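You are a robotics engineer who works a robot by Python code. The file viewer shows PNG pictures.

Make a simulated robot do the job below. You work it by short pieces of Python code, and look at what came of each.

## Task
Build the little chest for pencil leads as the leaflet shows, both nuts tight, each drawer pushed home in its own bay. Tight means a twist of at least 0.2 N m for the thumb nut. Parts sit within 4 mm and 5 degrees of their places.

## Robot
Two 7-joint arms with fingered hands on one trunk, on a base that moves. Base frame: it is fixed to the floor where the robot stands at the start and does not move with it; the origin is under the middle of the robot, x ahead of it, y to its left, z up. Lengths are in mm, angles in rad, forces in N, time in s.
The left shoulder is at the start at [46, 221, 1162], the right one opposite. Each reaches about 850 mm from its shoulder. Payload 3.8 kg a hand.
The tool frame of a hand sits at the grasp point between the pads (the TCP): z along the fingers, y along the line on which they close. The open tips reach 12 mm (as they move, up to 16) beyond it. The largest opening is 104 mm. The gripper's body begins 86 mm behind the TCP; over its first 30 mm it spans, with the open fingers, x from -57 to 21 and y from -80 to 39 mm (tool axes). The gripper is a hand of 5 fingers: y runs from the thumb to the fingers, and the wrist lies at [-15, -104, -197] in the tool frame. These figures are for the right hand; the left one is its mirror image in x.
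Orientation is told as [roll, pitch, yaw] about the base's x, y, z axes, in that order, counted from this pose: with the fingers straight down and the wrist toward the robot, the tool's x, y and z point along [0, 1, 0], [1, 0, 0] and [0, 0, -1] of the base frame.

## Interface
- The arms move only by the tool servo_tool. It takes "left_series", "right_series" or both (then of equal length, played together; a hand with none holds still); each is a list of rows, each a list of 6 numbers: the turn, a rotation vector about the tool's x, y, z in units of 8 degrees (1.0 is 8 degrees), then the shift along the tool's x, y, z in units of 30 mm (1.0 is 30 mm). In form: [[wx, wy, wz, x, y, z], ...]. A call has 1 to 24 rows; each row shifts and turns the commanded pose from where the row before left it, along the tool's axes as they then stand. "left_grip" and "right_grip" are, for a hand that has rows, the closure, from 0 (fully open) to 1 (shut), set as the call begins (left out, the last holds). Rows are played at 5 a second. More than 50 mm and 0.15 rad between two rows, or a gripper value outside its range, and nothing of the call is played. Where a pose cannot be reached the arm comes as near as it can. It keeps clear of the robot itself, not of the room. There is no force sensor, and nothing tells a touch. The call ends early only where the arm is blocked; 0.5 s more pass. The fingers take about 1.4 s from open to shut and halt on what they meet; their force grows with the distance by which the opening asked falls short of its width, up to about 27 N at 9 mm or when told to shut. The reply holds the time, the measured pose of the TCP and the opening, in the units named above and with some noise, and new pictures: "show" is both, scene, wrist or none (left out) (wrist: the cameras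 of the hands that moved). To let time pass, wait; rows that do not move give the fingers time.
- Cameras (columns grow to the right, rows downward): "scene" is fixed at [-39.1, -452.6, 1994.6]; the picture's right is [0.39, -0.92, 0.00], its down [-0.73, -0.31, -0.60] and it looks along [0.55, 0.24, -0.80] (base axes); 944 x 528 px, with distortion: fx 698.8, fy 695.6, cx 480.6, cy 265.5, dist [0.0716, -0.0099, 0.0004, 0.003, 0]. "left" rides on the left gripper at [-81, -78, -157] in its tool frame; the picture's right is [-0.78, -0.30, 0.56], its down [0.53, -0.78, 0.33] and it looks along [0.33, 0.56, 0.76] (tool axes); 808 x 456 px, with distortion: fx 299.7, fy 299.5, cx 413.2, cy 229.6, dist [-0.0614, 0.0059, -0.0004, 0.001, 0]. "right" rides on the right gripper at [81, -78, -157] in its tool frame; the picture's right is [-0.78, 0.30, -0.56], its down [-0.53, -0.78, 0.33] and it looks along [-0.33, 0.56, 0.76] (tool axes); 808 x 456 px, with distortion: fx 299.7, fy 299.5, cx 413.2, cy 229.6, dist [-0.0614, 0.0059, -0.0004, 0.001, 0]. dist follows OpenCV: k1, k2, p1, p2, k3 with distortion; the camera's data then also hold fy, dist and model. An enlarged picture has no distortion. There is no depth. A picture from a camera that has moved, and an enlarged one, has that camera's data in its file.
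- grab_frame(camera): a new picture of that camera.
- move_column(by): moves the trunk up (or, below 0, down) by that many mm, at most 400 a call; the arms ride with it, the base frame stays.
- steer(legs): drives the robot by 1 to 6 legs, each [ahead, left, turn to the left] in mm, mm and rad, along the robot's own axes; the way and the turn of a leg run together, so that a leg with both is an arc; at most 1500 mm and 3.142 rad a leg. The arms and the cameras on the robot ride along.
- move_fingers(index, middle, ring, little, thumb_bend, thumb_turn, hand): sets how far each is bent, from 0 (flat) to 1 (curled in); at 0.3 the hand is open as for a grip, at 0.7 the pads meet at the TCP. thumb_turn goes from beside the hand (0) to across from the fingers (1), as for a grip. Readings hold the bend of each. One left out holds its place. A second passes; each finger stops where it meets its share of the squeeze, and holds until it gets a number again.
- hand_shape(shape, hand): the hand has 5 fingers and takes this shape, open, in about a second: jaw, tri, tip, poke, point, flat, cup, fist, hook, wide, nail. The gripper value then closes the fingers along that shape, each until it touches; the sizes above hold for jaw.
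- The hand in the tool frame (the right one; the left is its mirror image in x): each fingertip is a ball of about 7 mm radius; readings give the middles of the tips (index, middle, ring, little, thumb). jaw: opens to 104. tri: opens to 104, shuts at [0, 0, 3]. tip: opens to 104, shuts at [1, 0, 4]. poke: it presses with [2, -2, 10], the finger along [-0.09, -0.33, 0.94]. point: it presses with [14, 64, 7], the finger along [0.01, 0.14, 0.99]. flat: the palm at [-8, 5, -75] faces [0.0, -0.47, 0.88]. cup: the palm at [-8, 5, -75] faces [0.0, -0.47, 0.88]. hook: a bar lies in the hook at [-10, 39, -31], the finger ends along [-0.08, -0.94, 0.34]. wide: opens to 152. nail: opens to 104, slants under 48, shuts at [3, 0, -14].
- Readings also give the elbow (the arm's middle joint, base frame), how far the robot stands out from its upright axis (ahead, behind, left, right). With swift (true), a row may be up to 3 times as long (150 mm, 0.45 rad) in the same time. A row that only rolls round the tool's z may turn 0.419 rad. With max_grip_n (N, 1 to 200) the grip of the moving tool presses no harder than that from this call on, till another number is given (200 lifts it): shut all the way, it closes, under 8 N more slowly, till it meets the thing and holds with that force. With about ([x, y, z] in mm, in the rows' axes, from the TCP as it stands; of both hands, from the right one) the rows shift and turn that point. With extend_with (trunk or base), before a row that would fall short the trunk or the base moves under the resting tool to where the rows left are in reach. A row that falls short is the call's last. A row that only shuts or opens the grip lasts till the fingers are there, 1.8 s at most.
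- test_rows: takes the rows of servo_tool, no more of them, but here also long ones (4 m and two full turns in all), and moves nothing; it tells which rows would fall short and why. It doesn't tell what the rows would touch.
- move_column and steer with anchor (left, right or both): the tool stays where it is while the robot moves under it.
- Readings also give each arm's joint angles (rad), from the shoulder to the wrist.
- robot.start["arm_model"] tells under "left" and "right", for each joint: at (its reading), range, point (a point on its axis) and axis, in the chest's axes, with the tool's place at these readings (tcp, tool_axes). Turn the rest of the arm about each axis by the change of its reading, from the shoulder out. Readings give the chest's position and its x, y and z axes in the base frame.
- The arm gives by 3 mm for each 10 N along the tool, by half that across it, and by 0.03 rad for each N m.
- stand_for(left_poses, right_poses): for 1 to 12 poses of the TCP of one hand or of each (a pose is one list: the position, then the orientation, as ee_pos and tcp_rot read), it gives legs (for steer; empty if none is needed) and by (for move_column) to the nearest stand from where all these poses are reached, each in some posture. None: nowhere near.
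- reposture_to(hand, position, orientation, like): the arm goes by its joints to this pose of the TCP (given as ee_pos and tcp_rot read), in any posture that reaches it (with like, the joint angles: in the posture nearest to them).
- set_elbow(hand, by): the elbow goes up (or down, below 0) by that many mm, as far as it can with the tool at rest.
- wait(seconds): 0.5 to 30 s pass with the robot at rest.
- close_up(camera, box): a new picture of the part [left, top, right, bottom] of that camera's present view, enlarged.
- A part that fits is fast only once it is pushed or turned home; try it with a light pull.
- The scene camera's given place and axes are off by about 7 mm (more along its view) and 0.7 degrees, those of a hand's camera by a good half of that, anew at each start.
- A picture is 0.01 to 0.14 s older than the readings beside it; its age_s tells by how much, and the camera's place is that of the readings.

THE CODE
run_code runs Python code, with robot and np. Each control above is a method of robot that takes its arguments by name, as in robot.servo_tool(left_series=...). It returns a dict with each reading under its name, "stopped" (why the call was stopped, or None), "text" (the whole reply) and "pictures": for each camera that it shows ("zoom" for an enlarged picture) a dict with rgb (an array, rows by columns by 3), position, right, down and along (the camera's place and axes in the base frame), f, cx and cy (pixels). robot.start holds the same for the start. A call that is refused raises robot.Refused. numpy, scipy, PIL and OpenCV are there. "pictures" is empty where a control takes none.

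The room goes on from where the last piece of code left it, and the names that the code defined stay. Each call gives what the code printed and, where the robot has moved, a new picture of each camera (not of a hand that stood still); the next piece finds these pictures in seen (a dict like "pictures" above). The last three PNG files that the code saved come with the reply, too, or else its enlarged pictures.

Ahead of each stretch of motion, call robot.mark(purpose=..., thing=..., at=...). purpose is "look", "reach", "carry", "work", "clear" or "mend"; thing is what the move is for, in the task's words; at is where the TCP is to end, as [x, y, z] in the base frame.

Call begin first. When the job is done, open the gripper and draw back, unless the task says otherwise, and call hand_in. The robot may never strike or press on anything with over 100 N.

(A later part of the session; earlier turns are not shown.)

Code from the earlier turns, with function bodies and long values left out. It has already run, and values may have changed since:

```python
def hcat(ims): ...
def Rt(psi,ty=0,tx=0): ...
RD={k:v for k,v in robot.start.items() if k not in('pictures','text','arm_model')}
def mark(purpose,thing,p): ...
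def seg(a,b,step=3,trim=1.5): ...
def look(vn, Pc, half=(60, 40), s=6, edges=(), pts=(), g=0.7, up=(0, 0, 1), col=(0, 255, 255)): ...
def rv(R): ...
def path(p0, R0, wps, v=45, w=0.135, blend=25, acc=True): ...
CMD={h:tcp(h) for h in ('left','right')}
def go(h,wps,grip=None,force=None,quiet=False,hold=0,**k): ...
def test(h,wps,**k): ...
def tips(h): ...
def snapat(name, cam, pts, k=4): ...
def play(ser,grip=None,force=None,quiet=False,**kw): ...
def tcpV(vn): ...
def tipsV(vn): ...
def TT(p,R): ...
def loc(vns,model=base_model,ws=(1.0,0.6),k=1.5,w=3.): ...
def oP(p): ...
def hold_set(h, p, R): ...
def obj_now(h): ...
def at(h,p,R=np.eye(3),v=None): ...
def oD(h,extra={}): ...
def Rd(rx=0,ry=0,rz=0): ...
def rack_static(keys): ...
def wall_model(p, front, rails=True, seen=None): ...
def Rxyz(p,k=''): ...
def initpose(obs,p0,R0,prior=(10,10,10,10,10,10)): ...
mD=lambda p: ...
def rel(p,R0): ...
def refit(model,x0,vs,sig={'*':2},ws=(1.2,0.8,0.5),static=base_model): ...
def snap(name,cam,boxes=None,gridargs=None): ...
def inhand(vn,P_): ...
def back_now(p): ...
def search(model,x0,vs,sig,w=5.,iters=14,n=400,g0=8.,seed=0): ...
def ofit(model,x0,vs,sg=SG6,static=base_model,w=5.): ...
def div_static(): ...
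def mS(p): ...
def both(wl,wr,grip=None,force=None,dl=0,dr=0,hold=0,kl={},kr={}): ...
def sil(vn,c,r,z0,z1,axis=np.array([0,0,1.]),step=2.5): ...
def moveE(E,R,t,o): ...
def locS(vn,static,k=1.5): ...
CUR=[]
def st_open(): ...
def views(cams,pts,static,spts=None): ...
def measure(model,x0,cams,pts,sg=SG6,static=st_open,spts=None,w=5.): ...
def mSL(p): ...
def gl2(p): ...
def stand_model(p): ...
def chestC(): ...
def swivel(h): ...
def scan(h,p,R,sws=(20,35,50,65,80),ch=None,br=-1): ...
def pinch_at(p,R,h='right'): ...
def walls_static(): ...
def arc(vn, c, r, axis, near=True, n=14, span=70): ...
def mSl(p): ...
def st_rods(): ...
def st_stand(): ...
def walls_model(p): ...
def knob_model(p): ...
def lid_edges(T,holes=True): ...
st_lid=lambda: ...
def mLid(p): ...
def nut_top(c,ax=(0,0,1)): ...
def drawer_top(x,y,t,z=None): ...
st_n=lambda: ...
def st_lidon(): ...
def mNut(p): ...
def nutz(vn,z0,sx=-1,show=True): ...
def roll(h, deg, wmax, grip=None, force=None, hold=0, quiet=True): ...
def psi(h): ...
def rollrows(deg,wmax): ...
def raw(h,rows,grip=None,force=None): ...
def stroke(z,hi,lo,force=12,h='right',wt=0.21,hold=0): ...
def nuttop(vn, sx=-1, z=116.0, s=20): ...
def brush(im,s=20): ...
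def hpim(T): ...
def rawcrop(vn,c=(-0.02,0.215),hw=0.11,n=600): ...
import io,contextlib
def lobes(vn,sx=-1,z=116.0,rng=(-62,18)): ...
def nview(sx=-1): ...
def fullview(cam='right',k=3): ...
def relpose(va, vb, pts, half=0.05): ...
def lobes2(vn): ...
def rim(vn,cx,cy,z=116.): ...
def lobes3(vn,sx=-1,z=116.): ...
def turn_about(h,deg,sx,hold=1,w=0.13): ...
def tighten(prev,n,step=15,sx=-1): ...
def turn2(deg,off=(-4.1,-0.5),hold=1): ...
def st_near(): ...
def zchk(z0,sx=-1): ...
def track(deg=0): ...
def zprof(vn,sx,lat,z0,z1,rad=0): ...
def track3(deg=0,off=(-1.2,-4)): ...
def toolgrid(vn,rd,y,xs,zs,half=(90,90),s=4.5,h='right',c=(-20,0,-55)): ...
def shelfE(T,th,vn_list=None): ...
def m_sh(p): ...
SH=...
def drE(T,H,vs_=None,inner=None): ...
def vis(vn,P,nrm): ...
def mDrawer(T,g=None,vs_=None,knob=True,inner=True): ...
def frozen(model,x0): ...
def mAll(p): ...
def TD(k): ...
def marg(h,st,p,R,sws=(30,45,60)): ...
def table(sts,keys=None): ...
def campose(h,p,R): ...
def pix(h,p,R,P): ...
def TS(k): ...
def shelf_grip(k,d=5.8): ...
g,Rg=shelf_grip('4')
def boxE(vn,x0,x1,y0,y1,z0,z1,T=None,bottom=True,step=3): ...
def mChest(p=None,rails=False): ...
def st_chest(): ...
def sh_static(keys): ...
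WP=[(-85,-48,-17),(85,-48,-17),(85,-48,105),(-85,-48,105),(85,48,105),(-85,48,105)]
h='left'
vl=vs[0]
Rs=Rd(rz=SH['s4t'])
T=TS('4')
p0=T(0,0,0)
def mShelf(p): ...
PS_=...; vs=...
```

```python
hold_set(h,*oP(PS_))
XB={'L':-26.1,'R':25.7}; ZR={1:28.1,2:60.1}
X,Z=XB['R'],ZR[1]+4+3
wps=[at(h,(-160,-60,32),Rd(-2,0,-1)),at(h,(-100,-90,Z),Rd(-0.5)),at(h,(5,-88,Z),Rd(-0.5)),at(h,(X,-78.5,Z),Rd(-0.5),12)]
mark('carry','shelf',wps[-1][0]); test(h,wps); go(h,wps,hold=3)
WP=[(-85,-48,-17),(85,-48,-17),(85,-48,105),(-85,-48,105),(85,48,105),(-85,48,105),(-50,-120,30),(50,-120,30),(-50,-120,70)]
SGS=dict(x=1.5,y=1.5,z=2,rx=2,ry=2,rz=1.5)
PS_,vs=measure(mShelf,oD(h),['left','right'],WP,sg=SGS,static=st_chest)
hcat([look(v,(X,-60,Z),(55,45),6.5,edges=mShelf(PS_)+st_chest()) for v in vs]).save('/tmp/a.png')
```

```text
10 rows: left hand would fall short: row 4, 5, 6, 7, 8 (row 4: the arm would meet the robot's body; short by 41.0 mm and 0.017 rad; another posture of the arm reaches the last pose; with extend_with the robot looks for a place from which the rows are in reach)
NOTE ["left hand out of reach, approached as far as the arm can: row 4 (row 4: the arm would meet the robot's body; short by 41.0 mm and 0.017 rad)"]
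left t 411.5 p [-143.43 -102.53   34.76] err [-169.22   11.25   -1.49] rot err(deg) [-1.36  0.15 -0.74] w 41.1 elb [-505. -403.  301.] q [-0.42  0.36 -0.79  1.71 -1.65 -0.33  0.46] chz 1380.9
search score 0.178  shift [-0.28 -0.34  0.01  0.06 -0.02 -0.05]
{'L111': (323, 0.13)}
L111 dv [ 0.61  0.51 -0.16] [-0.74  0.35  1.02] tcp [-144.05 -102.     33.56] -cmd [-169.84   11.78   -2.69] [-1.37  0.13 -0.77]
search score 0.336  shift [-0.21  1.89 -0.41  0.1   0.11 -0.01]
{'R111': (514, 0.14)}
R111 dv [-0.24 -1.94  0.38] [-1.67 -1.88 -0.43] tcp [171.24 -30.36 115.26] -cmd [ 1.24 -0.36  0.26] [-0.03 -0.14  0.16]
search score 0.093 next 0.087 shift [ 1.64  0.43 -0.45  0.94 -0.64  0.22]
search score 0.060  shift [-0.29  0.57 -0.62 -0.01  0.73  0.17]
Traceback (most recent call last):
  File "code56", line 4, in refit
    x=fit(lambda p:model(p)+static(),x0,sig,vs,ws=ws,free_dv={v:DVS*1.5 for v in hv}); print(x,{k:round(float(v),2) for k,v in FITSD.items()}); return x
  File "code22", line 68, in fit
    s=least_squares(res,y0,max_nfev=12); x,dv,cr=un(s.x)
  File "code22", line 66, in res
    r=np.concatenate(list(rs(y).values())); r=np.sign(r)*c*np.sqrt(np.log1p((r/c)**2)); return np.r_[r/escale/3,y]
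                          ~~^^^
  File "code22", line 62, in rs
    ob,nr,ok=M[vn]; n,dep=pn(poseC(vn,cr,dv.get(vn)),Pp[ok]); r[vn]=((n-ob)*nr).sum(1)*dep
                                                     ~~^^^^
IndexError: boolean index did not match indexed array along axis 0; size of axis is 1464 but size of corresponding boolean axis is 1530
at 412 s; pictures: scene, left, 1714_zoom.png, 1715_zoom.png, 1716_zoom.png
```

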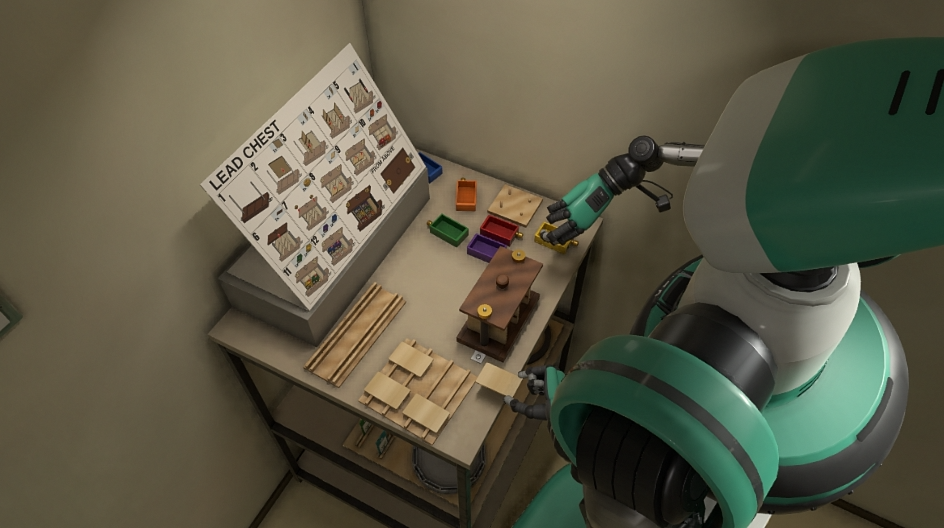

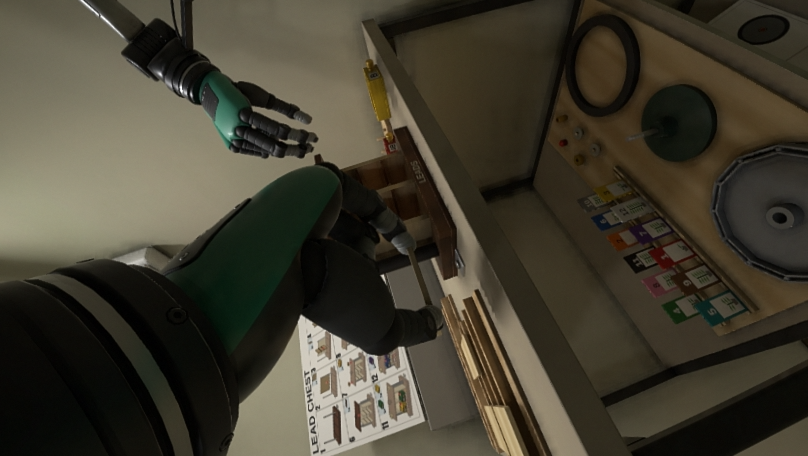

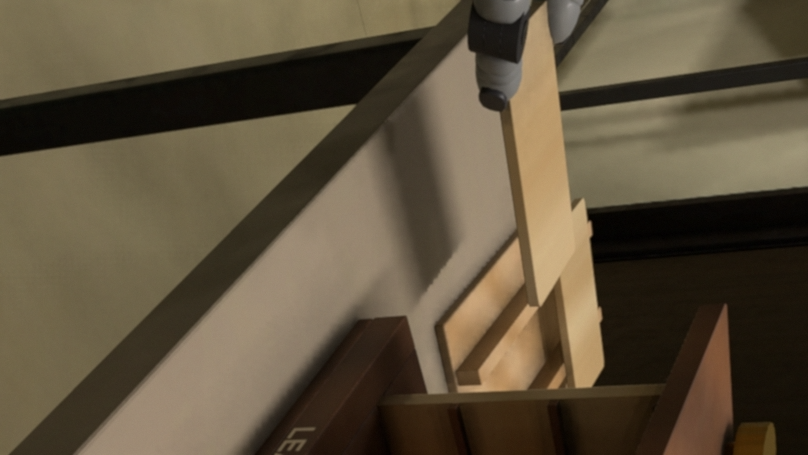

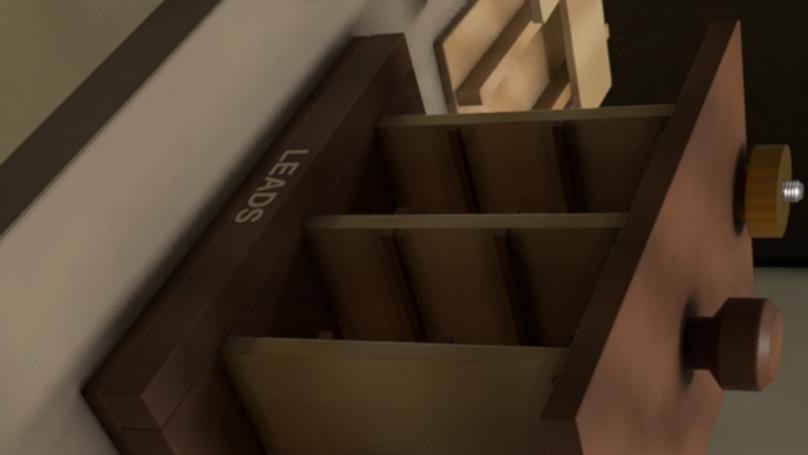

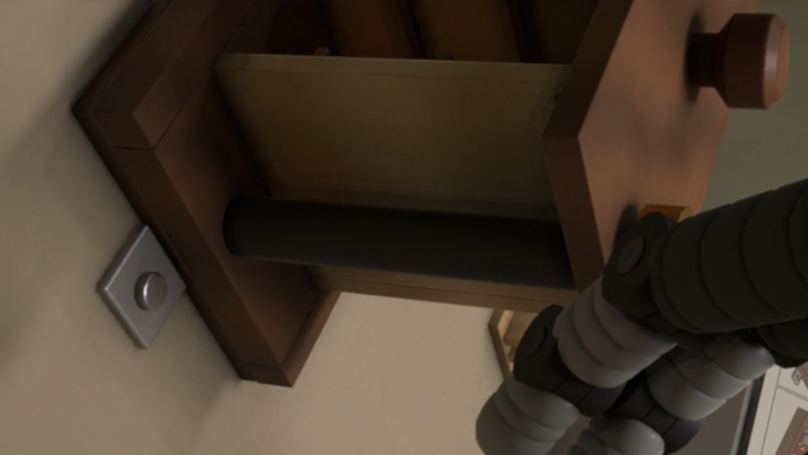

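```python
CMD['left']=tcpV('L111'); print(obj_now(h)[0],np.degrees(rv(obj_now(h)[1])))
def ok(h,wps,**k):
    with contextlib.redirect_stdout(io.StringIO()): r=test(h,wps,**k)
    t=r['text'].split('\n')[0]
    if 'every row' not in t: print(t[:170])
    return 'every row' in t
def gos(h,wps,grip=None,force=None,quiet=False,hold=0,**k):
    if not ok(h,wps,**k): raise RuntimeError('not in reach')
    return go(h,wps,grip,force,quiet,hold,**k)
for X in (25.7,-26.1):
  for Y,rx,Zm in ((-79,-0.5,35),(-79,-3.9,38),(-82,-3.9,38),(-82,-8,42),(-79,-3.9,67),(-79,-0.5,67)):
    print(X,Y,rx,Zm,ok(h,[at(h,(-110,Y+2,Zm),Rd(rx)),at(h,(-60,Y,Zm),Rd(rx)),at(h,(X,-78.5,Zm),Rd(-0.5))],v=20))
```

```text
[-143.66  -66.76   31.56] [-1.87  0.13 -0.77]
left hand would fall short: row 1, 2, 3, 4, 5, 6, 7, 8, 9, 10 (row 1: the arm would meet the robot's body; short by 14.0 mm and 0.017 rad; another posture of the arm reac
25.7 -79 -0.5 35 False
25.7 -79 -3.9 38 True
25.7 -82 -3.9 38 True
25.7 -82 -8 42 True
25.7 -79 -3.9 67 True
25.7 -79 -0.5 67 True
left hand would fall short: row 1, 2, 3, 4, 5, 6, 7 (row 1: the arm would meet the robot's body; short by 14.0 mm and 0.017 rad; another posture of the arm reaches the la
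-26.1 -79 -0.5 35 False
-26.1 -79 -3.9 38 True
-26.1 -82 -3.9 38 True
-26.1 -82 -8 42 True
-26.1 -79 -3.9 67 True
-26.1 -79 -0.5 67 True
at 412 s; pictures: scene
```

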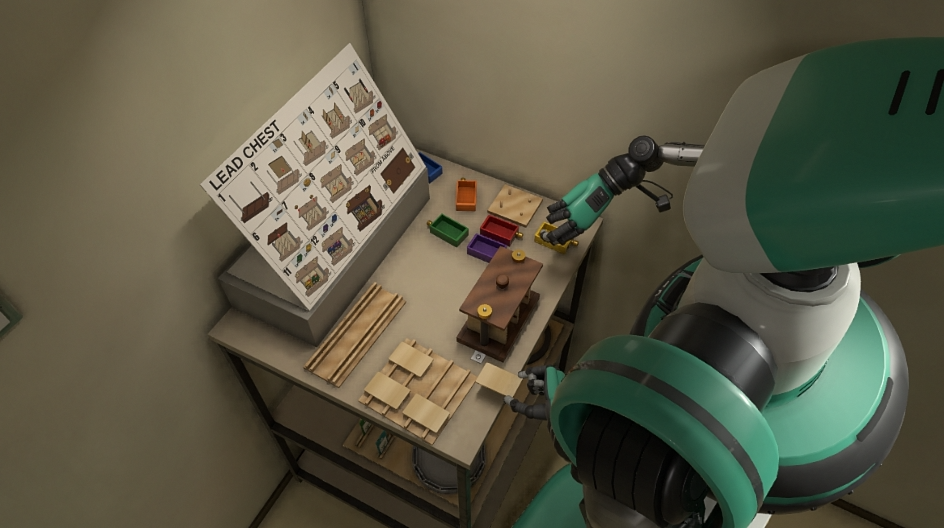

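```python
def freeze(model,x0):
    # fix which edges are used; they then ride with the pose
    E0=model(x0); p0,R0=oP(x0)
    def m(p):
        q,R=oP(p); Q=R@R0.T; out=[]
        for e,vs_ in E0:
            if e[0]=='s': out.append((('s',q+Q@(e[1]-p0),q+Q@(e[2]-p0),e[3],e[4]),vs_))
            else: out.append((('c',q+Q@(e[1]-p0),e[2],e[3],Q@e[4],e[5]),vs_))
        return out
    return m
def meas(model,x0,cams,pts,sg,static,spts=None,w=5.,quiet=True):
    buf=io.StringIO()
    with contextlib.redirect_stdout(buf):
        vs=views(cams,pts,static,spts); S=static(); m=freeze(model,x0)
        x=search(m,x0,vs,sg,w); m=freeze(model,x); x=search(m,x,vs,{k:v*0.4 for k,v in sg.items()},3.)
        x=refit(m,x,vs,{**{k:0.01 for k in x0},**sg},(0.7,0.5),lambda:S)
    L=buf.getvalue().strip().split('\n'); print('\n'.join(l for l in L if 'tcp' in l or l.startswith("{'x") or l is L[-2]) if quiet else '\n'.join(L)); return x,vs
X,Z=XB['R'],35
wps=[at(h,(-112,-80,39),Rd(-5.5)),at(h,(-50,-82,39),Rd(-5)),at(h,(5,-81,Z+1),Rd(-1.5)),at(h,(X,-78.5,Z),Rd(-0.5),12)]
mark('carry','shelf',wps[-1][0]); gos(h,wps,hold=3,blend=15,v=35)
PS_,vs=meas(mShelf,oD(h),['left','right'],WP,SGS,st_chest)
hcat([look(v,(X,-60,Z),(55,45),6.5,edges=mShelf(PS_)+st_chest()) for v in vs]).save('/tmp/a.png')
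```

```text
left t 414.4 p [  27.13 -113.05   38.06] err [1.34 0.73 1.91] rot err(deg) [ 0.01 -0.1   0.01] w 40.6 elb [-380. -313.  273.] q [ 0.02  0.02 -1.26  1.26 -1.36 -0.71  0.37] chz 1380.9
L112 dv [-0.69  1.37 -0.86] [-1.45  0.44  0.09] tcp [  25.63 -112.44   37.37] -cmd [-0.15  1.34  1.22] [ 0.07 -0.16 -0.1 ]
R112 dv [-0.68 -1.76  0.3 ] [-1.48 -1.66 -0.88] tcp [170.97 -30.54 115.3 ] -cmd [ 0.97 -0.54  0.3 ] [-0.   -0.13  0.13]
{'L112': (519, 0.11), 'R112': (611, 0.11)}
{'x': 25.3, 'y': -77.76, 'z': 36.28, 'rx': -2.07, 'ry': 0.24, 'rz': -0.02} {'x': 0.23, 'y': 0.19, 'z': 0.13, 'rx': 0.15, 'ry': 0.18, 'rz': 0.36}
at 414 s; pictures: scene, left, a.png
```

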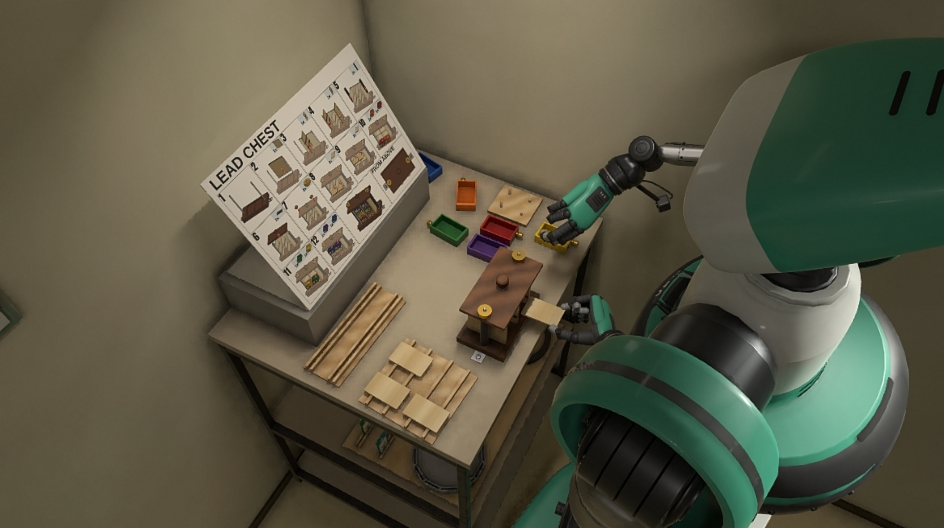

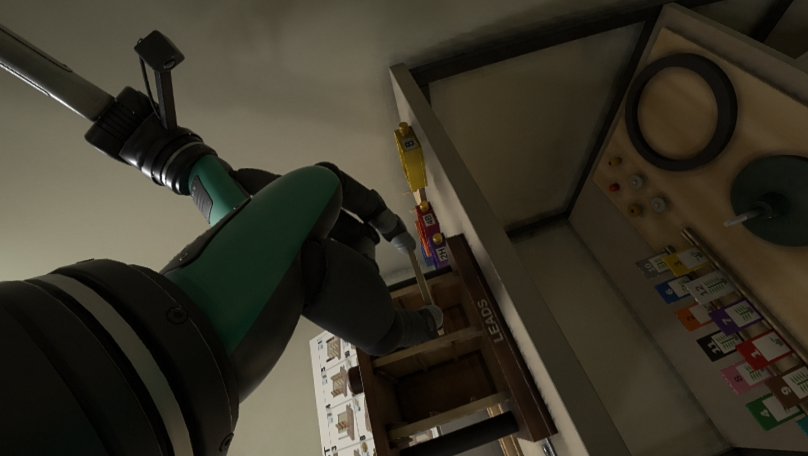

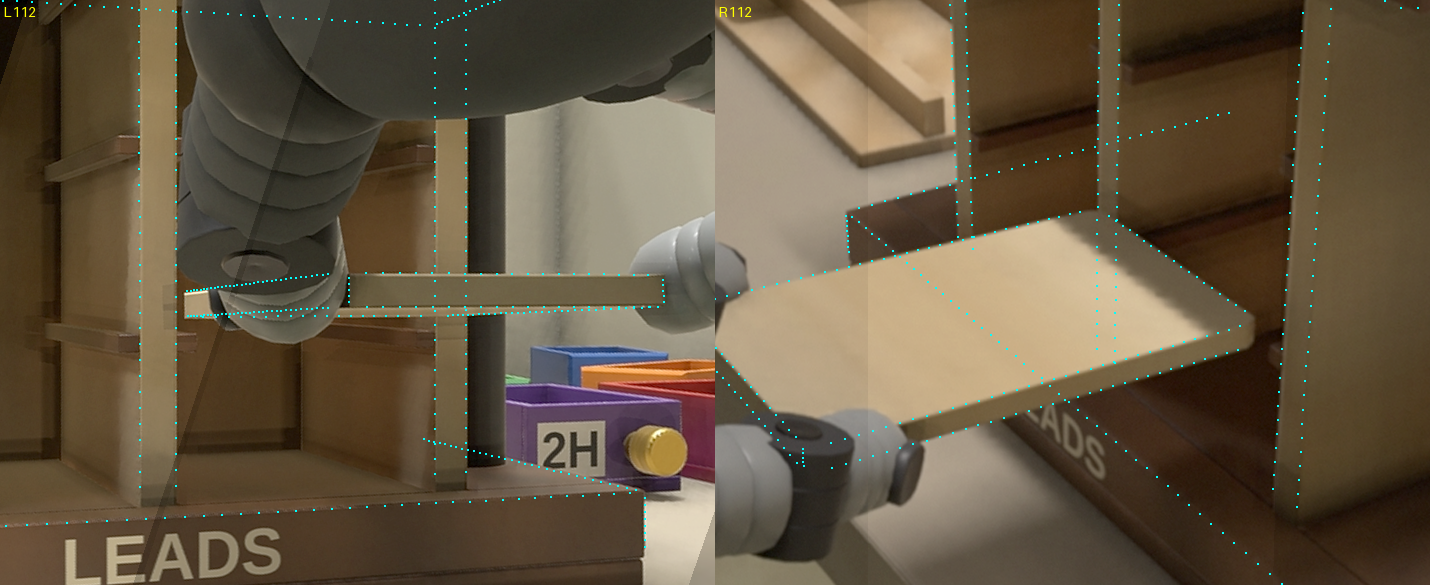

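```python
hold_set(h,*oP(PS_))
wps=[at(h,(X,-72,36),Rd(-1.7),4),at(h,(X,-60,35.6),Rd(-1.5),6),at(h,(X,-27,34.6),Rd(-1.5),12),at(h,(X,-21,32.9),Rd(-1.2),5)]
mark('carry','shelf',wps[-1][0]); gos(h,wps,hold=2,blend=2)
PS_,vs=meas(mShelf,oD(h),['left','right'],WP,SGS,st_chest,w=4)
hcat([look(v,(X,-45,Z+10),(55,45),6.5,edges=mShelf(PS_)) for v in vs]).save('/tmp/a.png')
```

```text
left t 416.5 p [ 28.11 -56.42  33.76] err [1.91 0.59 1.54] rot err(deg) [-0.17 -0.15  0.28] w 41.0 elb [-370. -274.  275.] q [ 0.16  0.02 -1.28  1.18 -1.29 -0.67  0.43] chz 1381.1
L113 dv [0.92 1.5  0.17] [-0.61  0.56 -0.4 ] tcp [ 26.08 -56.77  32.81] -cmd [-0.12  0.25  0.58] [-0.08 -0.07  0.31]
R113 dv [-0.77 -1.78  0.29] [-1.89 -1.09 -1.16] tcp [171.09 -30.56 115.18] -cmd [ 1.09 -0.56  0.18] [-0.03 -0.08  0.12]
{'L113': (435, 0.17), 'R113': (503, 0.17)}
{'x': 26.06, 'y': -22.32, 'z': 32.32, 'rx': -0.53, 'ry': -1.32, 'rz': -0.84} {'x': 0.37, 'y': 0.26, 'z': 0.18, 'rx': 0.28, 'ry': 0.35, 'rz': 0.56}
at 417 s; pictures: scene, left, a.png
```

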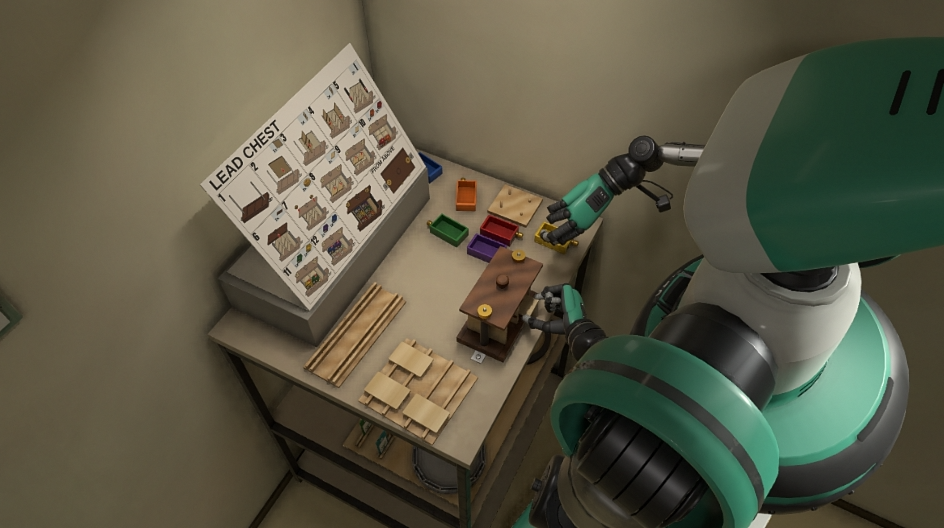

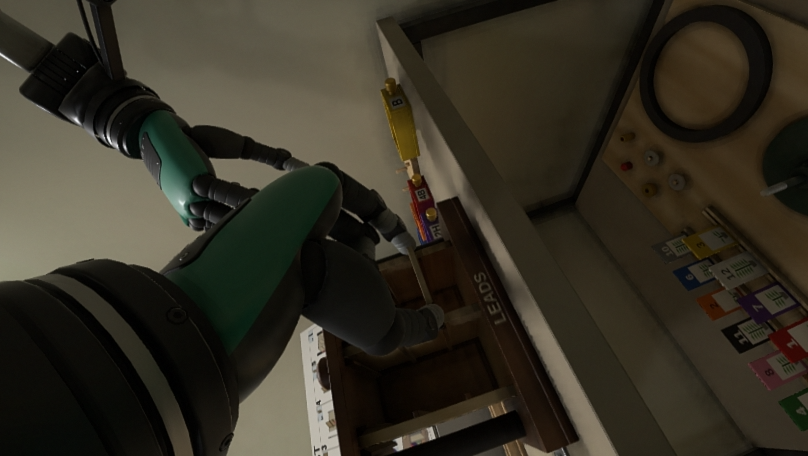

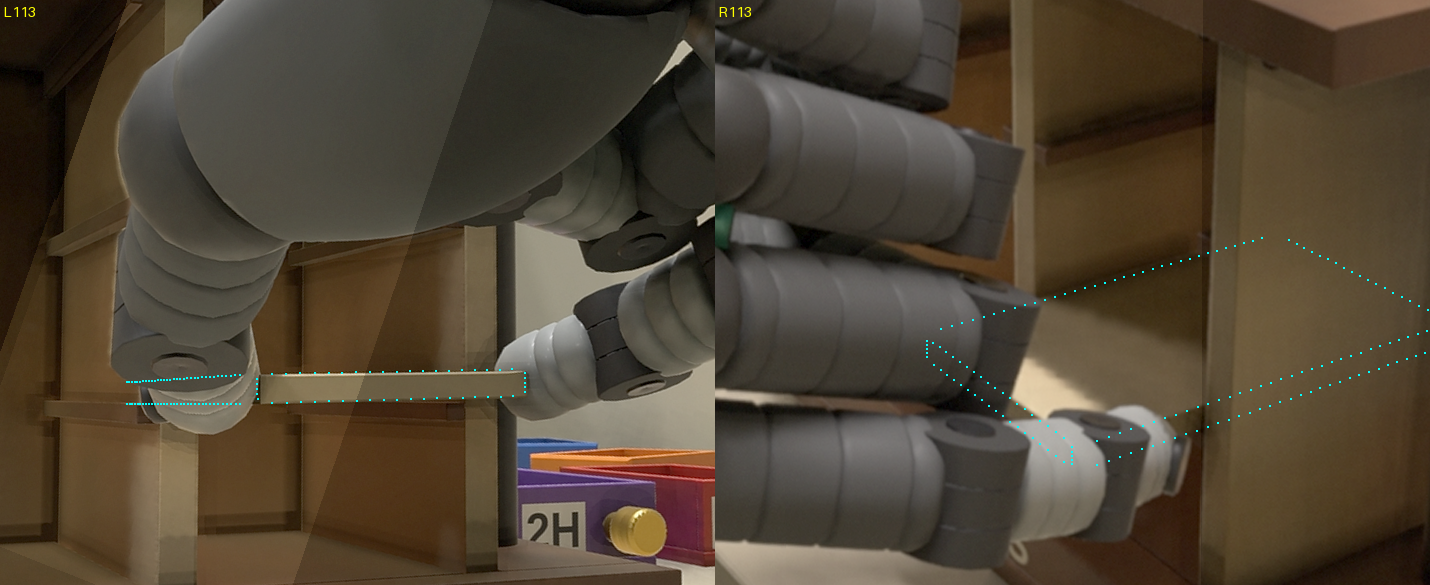

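```python
def zero(h): return [CMD[h]]
def play1(h,wps,grip,force=None,hold=0,**k):
    # the grip first, then the path, in one call
    if not ok(h,wps,**k): raise RuntimeError('not in reach')
    ps=path(*CMD[h],wps,**k); return play({h:[CMD[h]]+ps+[ps[-1]]*hold},{h:grip},force)
c,R=CMD[h]; print(np.degrees(rv(R@Rt(0,60).T)))
mark('clear','shelf',(X,-76,32))
play1(h,[((X+0.4,-76.5,31.9),R,12)],0.5)
mark('work','shelf',(X,-49,32))
play1(h,[((X+0.4,-70,31.9),R,8),((X+0.4,-49.5,31.9),R,7)],0.97,hold=2,blend=0)
x0=dict(x=X,y=-0.5,z=32.1,rx=0,ry=0,rz=0)
def mShelfFront(p):
    T=TT((p['x'],p['y'],p['z']),Rxyz(p)); return [(seg(T(-21,-36.92,z),T(21,-36.92,z),1.2,0.5),None) for z in (0,-4)]+[(seg(T(sx*21.1,-36.92,0),T(sx*21.1,-36.92,-4),0.6,0.6),None) for sx in (-1,1)]
PS_,vs=meas(mShelfFront,x0,['left','right'],WP,dict(x=0.3,y=2.5,z=0.3),st_chest,w=4)
hcat([look(v,(X,-40,Z+5),(45,35),8,edges=mShelfFront(PS_)) for v in vs]).save('/tmp/a.png')
```

```text
[ 4.23 -0.38 -0.29]
left t 418.4 p [ 26.46 -75.9   33.96] err [0.36 0.6  2.06] rot err(deg) [-0.17 -0.21  0.28] w 51.8 elb [-376. -286.  277.] q [ 0.12  0.02 -1.29  1.2  -1.31 -0.7   0.43] chz 1382.1
left t 422.1 p [ 26.49 -48.22  35.06] err [0.39 1.28 3.16] rot err(deg) [-0.17 -0.15  0.28] w 4.7 elb [-371. -273.  275.] q [ 0.17  0.02 -1.26  1.17 -1.28 -0.66  0.44] chz 1382.1
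L114 dv [ 0.51 -0.32  0.74] [-0.54  0.11 -1.01] tcp [ 25.65 -48.68  33.31] -cmd [-0.45  0.82  1.41] [-0.08 -0.08  0.38]
R114 dv [-0.46 -1.92  0.44] [-2.03 -1.2  -0.6 ] tcp [171.22 -30.73 115.3 ] -cmd [ 1.22 -0.73  0.3 ] [-0.03 -0.08  0.15]
{'L114': (435, 0.15), 'R114': (458, 0.17)}
{'x': 25.55, 'y': 0.2, 'z': 32.1, 'rx': -0.0, 'ry': 0.0, 'rz': -0.0} {'x': 0.24, 'y': 0.27, 'z': 0.14, 'rx': 0.01, 'ry': 0.01, 'rz': 0.01}
at 422 s; pictures: scene, left, a.png
```

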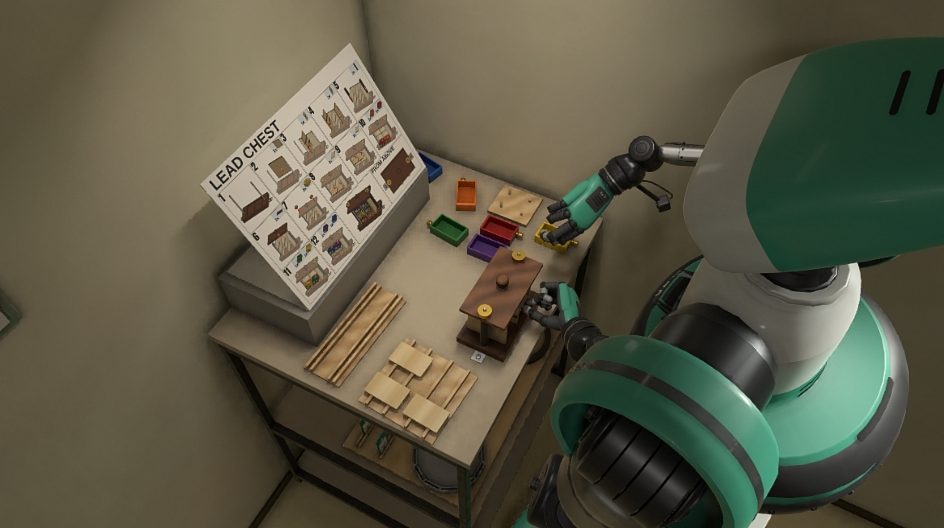

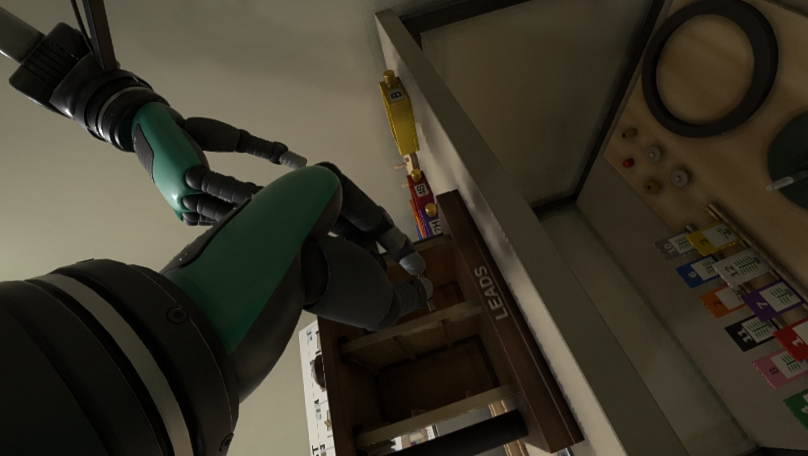

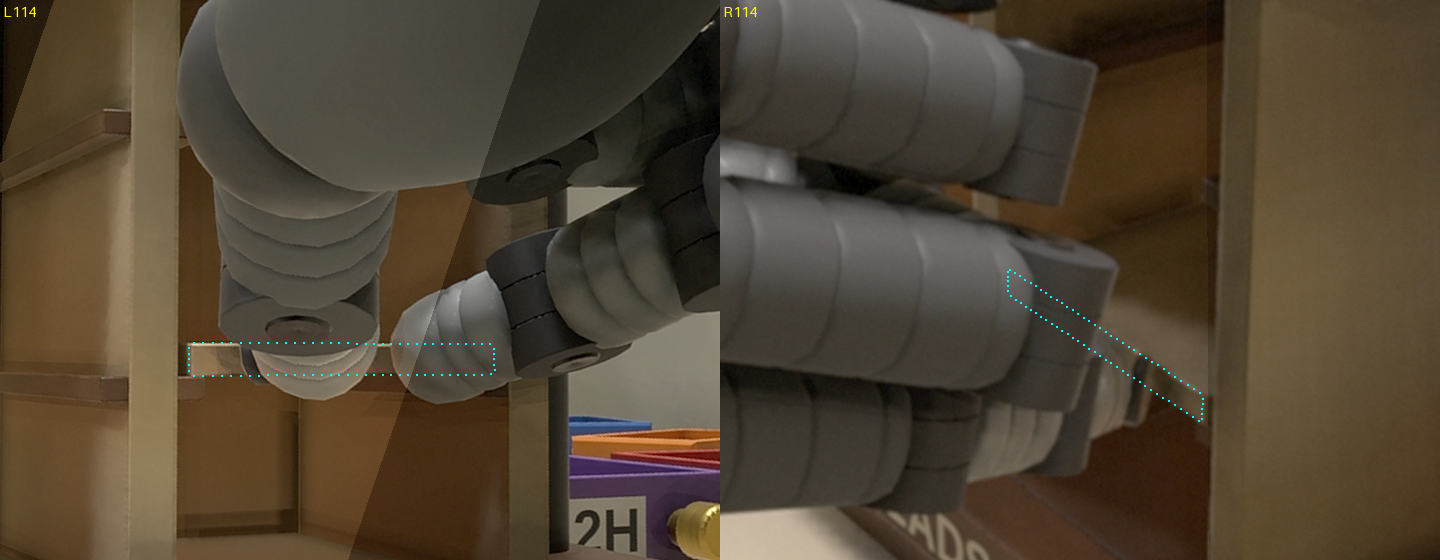

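```python
go(h,[((X+0.4,-47,31.7),R,1.5)],hold=2)
PS_,vs=meas(mShelfFront,{**x0,'y':0.8},['left','right'],WP,dict(x=0.3,y=1.5,z=0.3),st_chest,w=3)
hcat([look(v,(X,-40,Z+5),(45,35),8,edges=mShelfFront(PS_)) for v in vs]).save('/tmp/a.png')
```

```text
left t 422.9 p [ 26.46 -47.72  33.36] err [ 0.36 -0.72  1.66] rot err(deg) [-0.17 -0.21  0.28] w 4.7 elb [-369. -275.  278.] q [ 0.17  0.01 -1.26  1.16 -1.28 -0.66  0.44] chz 1382.1
L115 dv [0.11 0.16 0.48] [-0.73 -0.53 -0.73] tcp [ 26.44 -48.05  32.88] -cmd [ 0.34 -1.05  1.18] [-0.09 -0.07  0.44]
R115 dv [-0.64 -1.04  0.23] [-2.38 -0.08 -0.59] tcp [171.16 -31.37 115.79] -cmd [ 1.16 -1.37  0.79] [-0.01 -0.13  0.17]
{'L115': (433, 0.16), 'R115': (460, 0.16)}
{'x': 25.77, 'y': 0.32, 'z': 32.15, 'rx': -0.0, 'ry': 0.0, 'rz': -0.0} {'x': 0.19, 'y': 0.22, 'z': 0.14, 'rx': 0.01, 'ry': 0.01, 'rz': 0.01}
at 423 s; pictures: scene, a.png
```

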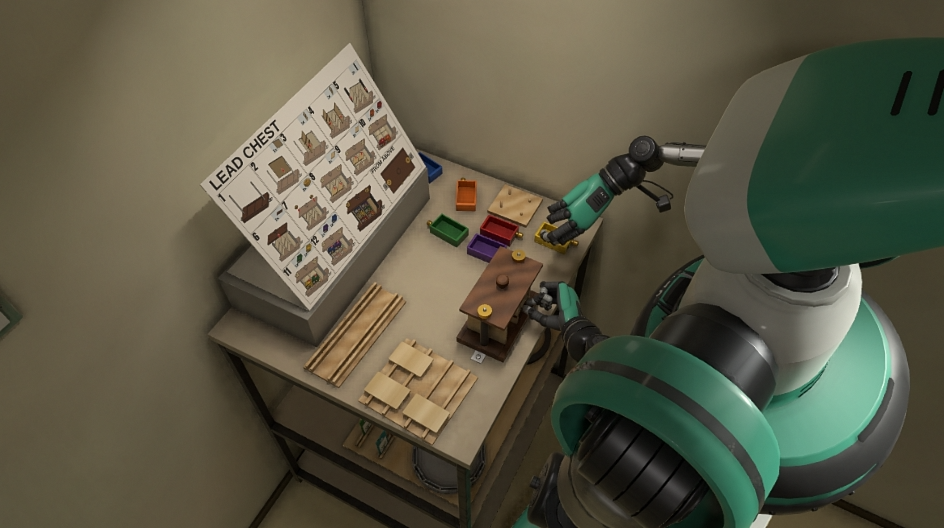

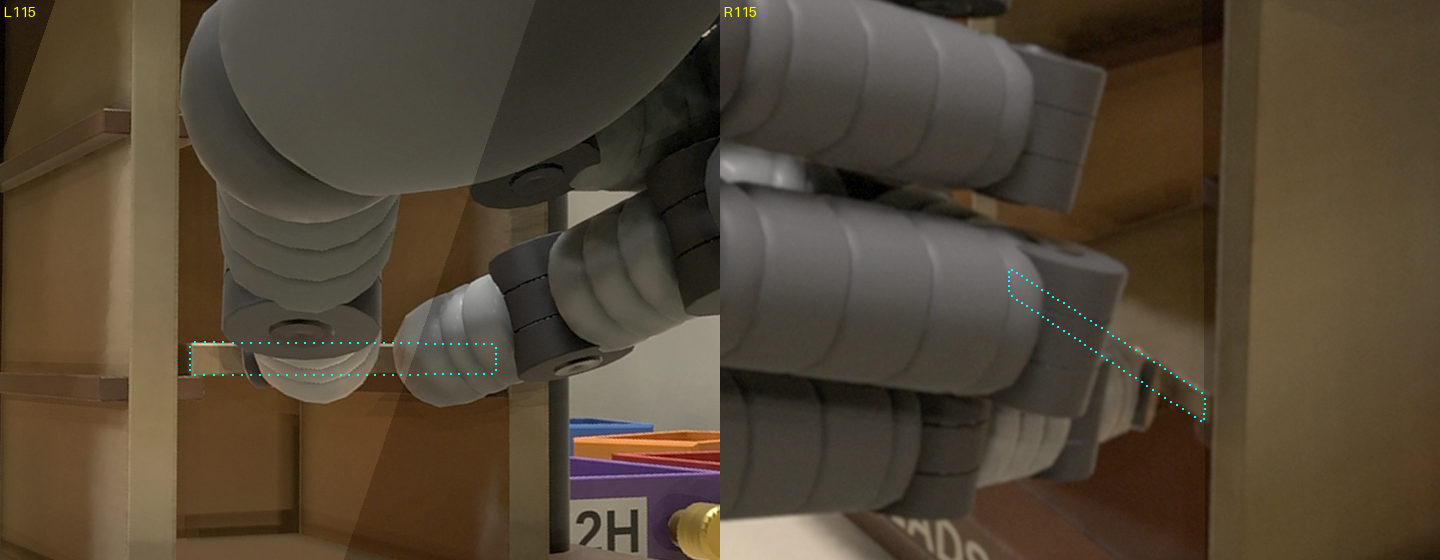

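```python
CMD[h]=(CMD[h][0]+[0,0.8,1.2],CMD[h][1])
TP=WP+[(-275,-15,0),(-140,150,30)]
def fetch_shelf(k,left,via):
    global g,Rg,vl
    g,Rg=shelf_grip(k,6.3); mark('reach','shelf',g)
    gos(h,via+[(g+[0,-16,14],Rg,20),(g+[0,-5,3.5],Rg,8),(g,Rg,4)],grip=0.47,hold=2,blend=15)
    with contextlib.redirect_stdout(io.StringIO()): vl=views(['left'],TP,lambda:st_chest()+sh_static(left))[0]
    T=TS(k); Rs=Rd(rz=SH['s%st'%k]); p,R=tcpV(vl); print('bias',p-CMD[h][0],'tips in shelf frame',((tipsV(vl)[[0,4]]-T(0,-36.92,-2))@Rs).tolist())
    look(vl,T(0,-30,-2),(50,22),11,edges=sh_static(k),pts=tipsV(vl)[[0,4]]).save('/tmp/a.png')
mark('clear','shelf',(20,-72,36))
go(h,[((X,-62,33),R,12)],quiet=True)
fetch_shelf('3','123',[((5,-78,38),Rt(0,60)),((-150,-78,38),Rt(-2,60))])
```

```text
left t 427.2 p [-248.94   -9.73    2.86] err [ 1.29 -2.29  1.04] rot err(deg) [ 0.19 -0.36  0.41] w 53.5 elb [-583. -253.  345.] q [ 0.1   0.8  -1.23  1.58 -1.63 -0.47  1.08] chz 1381.8
bias [-0.34 -1.84 -0.7 ] tips in shelf frame [[35.38643342605225, 5.0397778646570695, 0.44663731487062], [-35.90655450042565, 4.080080745888842, -0.24535542736638272]]
at 427 s; pictures: scene, left, a.png
```

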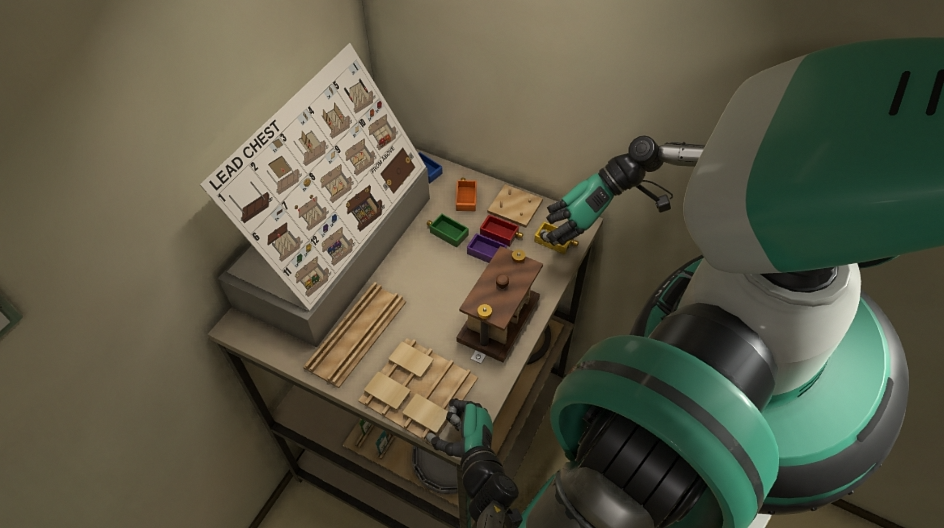

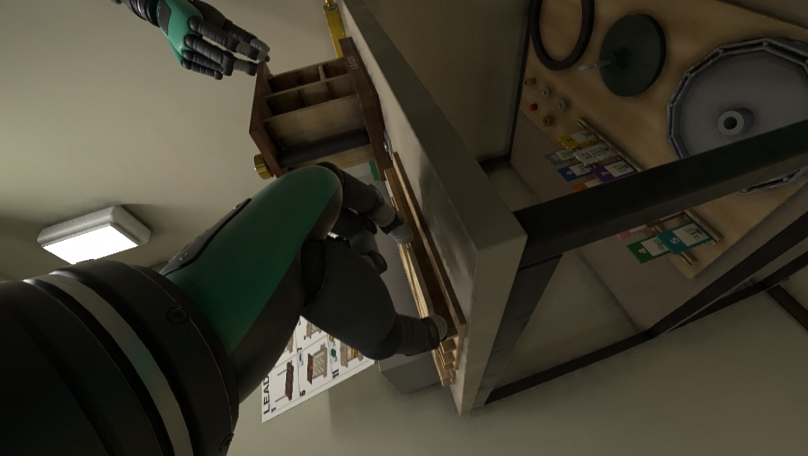

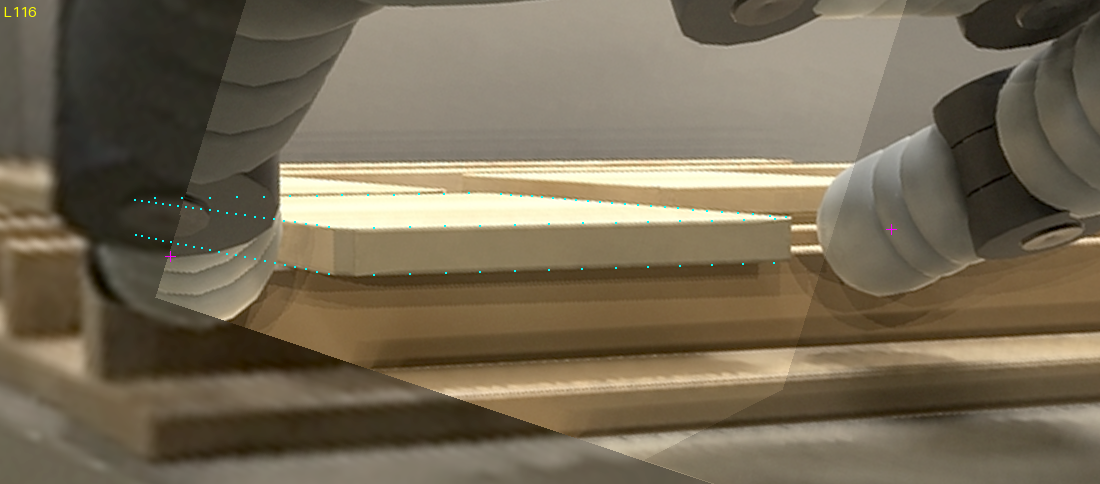

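```python
def take_and_bring(k,side,lev,adj=(0,1,0.2),rx=-1.5):
    global PS_,vs,X,Z
    p,_=tcpV(vl); CMD[h]=(p,CMD[h][1])
    go(h,[(p+adj,None,2)],quiet=True,grip=1,force=10,hold=4); print('w',RD['left_gripper_width'])
    if RD['left_gripper_width']<37: raise RuntimeError('grip')
    T=TS(k); Rs=Rd(rz=SH['s%st'%k]); pv=T(0,-31,-2); Q=Rs@Rd(-4.5)@Rs.T
    hold_set(h,pv+Q@(T(0,0,0)-pv),Q@Rs); p0,R0=obj_now(h)
    X,Z=XB[side],ZR[lev]+4+4.5
    wps=[at(h,p0+[0,-1,12],R0,9),at(h,(p0[0]+(25 if p0[0]<-200 else 8),min(p0[1]-30,-20),Z+2),Rd(-5,0,-2)),at(h,(-125,-81,Z+3),Rd(-5.5)),at(h,(X-35,-83,Z+2),Rd(-4.5)),at(h,(X,-79.5,Z),Rd(rx),14)]
    mark('carry','shelf',wps[-1][0]); gos(h,wps,hold=3,blend=20,v=40)
    PS_,vs=meas(mShelf,oD(h),['left','right'],WP,dict(x=1.5,y=1.5,z=2,rx=2.5,ry=2,rz=1.5),st_chest)
    hcat([look(v,(X,-60,Z),(55,45),6.5,edges=mShelf(PS_)+st_chest()) for v in vs]).save('/tmp/a.png')
take_and_bring('3','L',1)
```

```text
w 38.7
left t 431.8 p [ -24.91 -113.13   40.06] err [0.96 0.82 2.61] rot err(deg) [ 0.37 -0.11  0.38] w 39.7 elb [-429. -310.  271.] q [-0.01  0.19 -1.28  1.44 -1.32 -0.74  0.37] chz 1381.7
L117 dv [ 1.93 -0.18 -0.09] [-0.02 -0.05  0.17] tcp [ -25.3  -113.41   38.17] -cmd [0.58 0.54 0.72] [ 0.4  -0.01  0.44]
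R117 dv [-0.89 -0.78  0.11] [-2.43 -0.71 -0.97] tcp [171.07 -30.72 115.53] -cmd [ 1.07 -0.72  0.53] [-0.04 -0.17  0.15]
{'L117': (488, 0.12), 'R117': (631, 0.12)}
{'x': -25.34, 'y': -78.55, 'z': 39.05, 'rx': -0.03, 'ry': 0.13, 'rz': 1.24} {'x': 0.29, 'y': 0.2, 'z': 0.14, 'rx': 0.19, 'ry': 0.24, 'rz': 0.45}
at 432 s; pictures: scene, left, a.png
```

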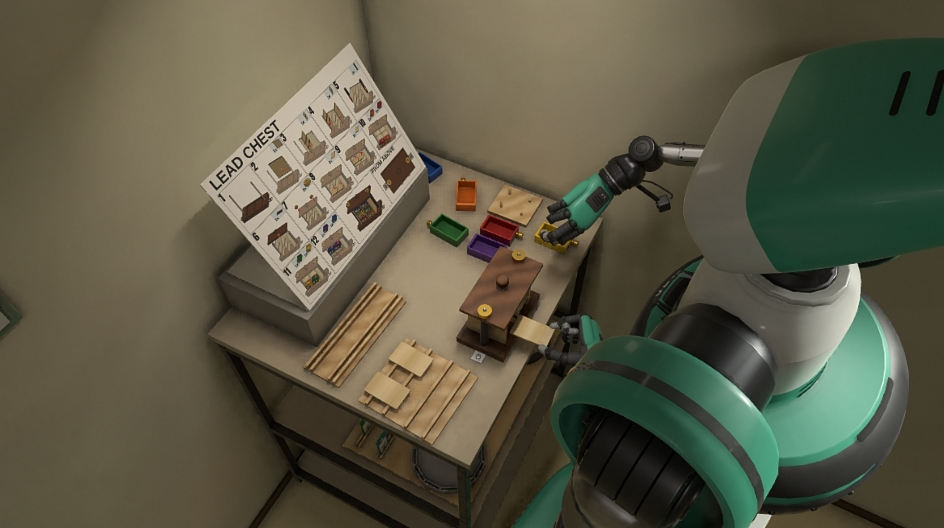

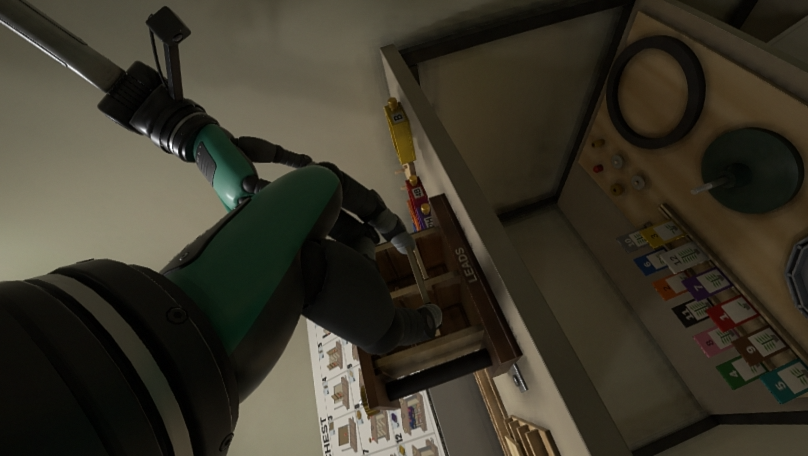

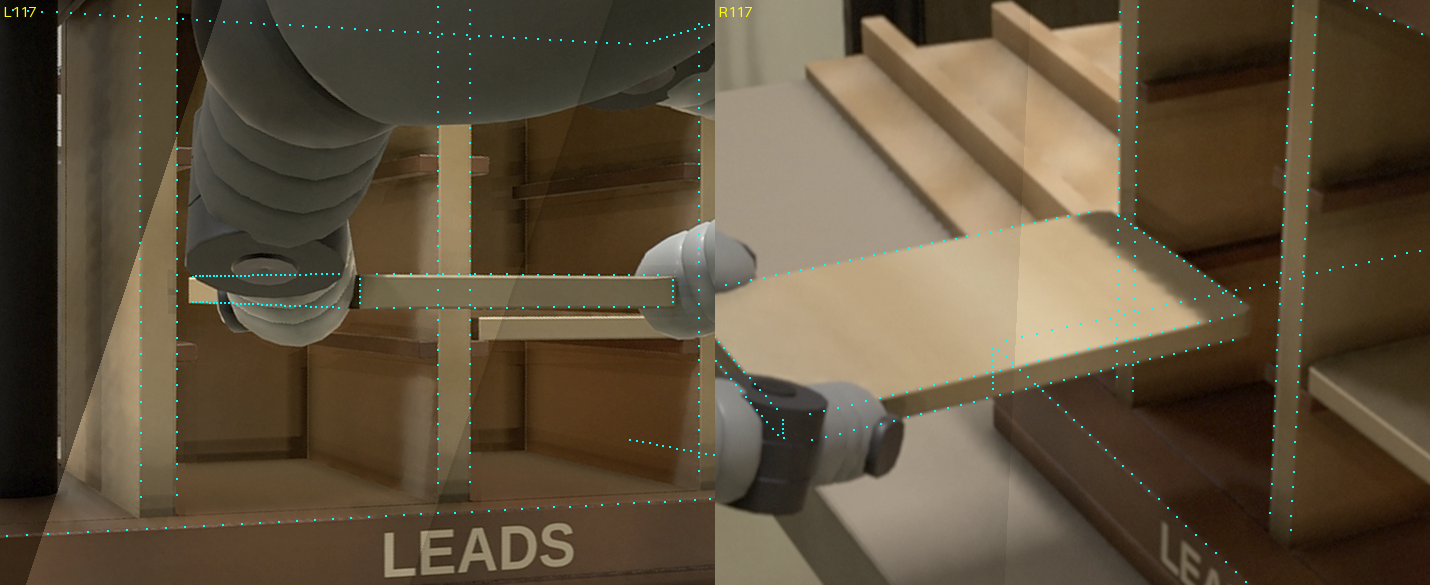

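```python
def slide_shelf(lev):
    global PS_,vs
    hold_set(h,*oP(PS_)); zr=ZR[lev]+4; rx=min(PS_['rx'],-0.5)
    wps=[at(h,(X,-72,min(PS_['z'],zr+6)),Rd(rx),4),at(h,(X,-60,zr+4.5),Rd(rx),6),at(h,(X,-27,zr+2.7),Rd(max(rx,-1.5)),12),at(h,(X,-21,zr+0.8),Rd(max(rx,-1)),5)]
    mark('carry','shelf',wps[-1][0]); gos(h,wps,hold=2,blend=2)
    PS_,vs=meas(mShelf,oD(h),['left','right'],WP,dict(x=0.5,y=1.5,z=1,rx=1,ry=1,rz=0.7),st_chest,w=4)
    hcat([look(v,(X,-45,zr+10),(55,45),6.5,edges=mShelf(PS_)) for v in vs]).save('/tmp/a.png')
def push_shelf(lev):
    global PS_,vs
    c,R=CMD[h]; bias=tcpV(CUR[0])[0]-c; CMD[h]=(c+bias,R); z=ZR[lev]+4.7
    mark('clear','shelf',(X,-76,z)); play1(h,[((X+0.3,-76,z),R,12)],0.5)
    mark('work','shelf',(X,-47,z)); play1(h,[((X+0.3,-70,z),R,8),((X+0.3,-51,z),R,8),((X+0.3,-46.5,z),R,3)],0.97,hold=2,blend=0)
    PS_,vs=meas(mShelfFront,dict(x=X,y=0,z=ZR[lev]+4,rx=0,ry=0,rz=0),['left','right'],WP,dict(x=0.3,y=2,z=0.3),st_chest,w=3.5)
    hcat([look(v,(X,-40,z+5),(45,35),8,edges=mShelfFront(PS_)) for v in vs]).save('/tmp/a.png')
slide_shelf(1)
```

```text
left t 434.2 p [-25.71 -55.43  33.06] err [1.68 0.97 1.47] rot err(deg) [ 0.38 -0.21  0.24] w 39.7 elb [-425. -279.  272.] q [ 0.11  0.2  -1.25  1.38 -1.24 -0.63  0.39] chz 1380.3
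L118 dv [ 0.32 -1.25 -0.57] [-0.17  0.73  0.09] tcp [-27.34 -55.56  31.77] -cmd [0.06 0.83 0.18] [ 0.46 -0.12  0.31]
R118 dv [-0.78 -1.01  0.21] [-2.27 -0.51 -1.19] tcp [171.3  -30.82 115.56] -cmd [ 1.3  -0.82  0.56] [-0.04 -0.15  0.14]
{'L118': (459, 0.11), 'R118': (593, 0.15)}
{'x': -26.43, 'y': -20.7, 'z': 33.19, 'rx': 0.72, 'ry': 0.86, 'rz': -0.28} {'x': 0.26, 'y': 0.22, 'z': 0.13, 'rx': 0.23, 'ry': 0.29, 'rz': 0.38}
at 434 s; pictures: scene, left, a.png
```

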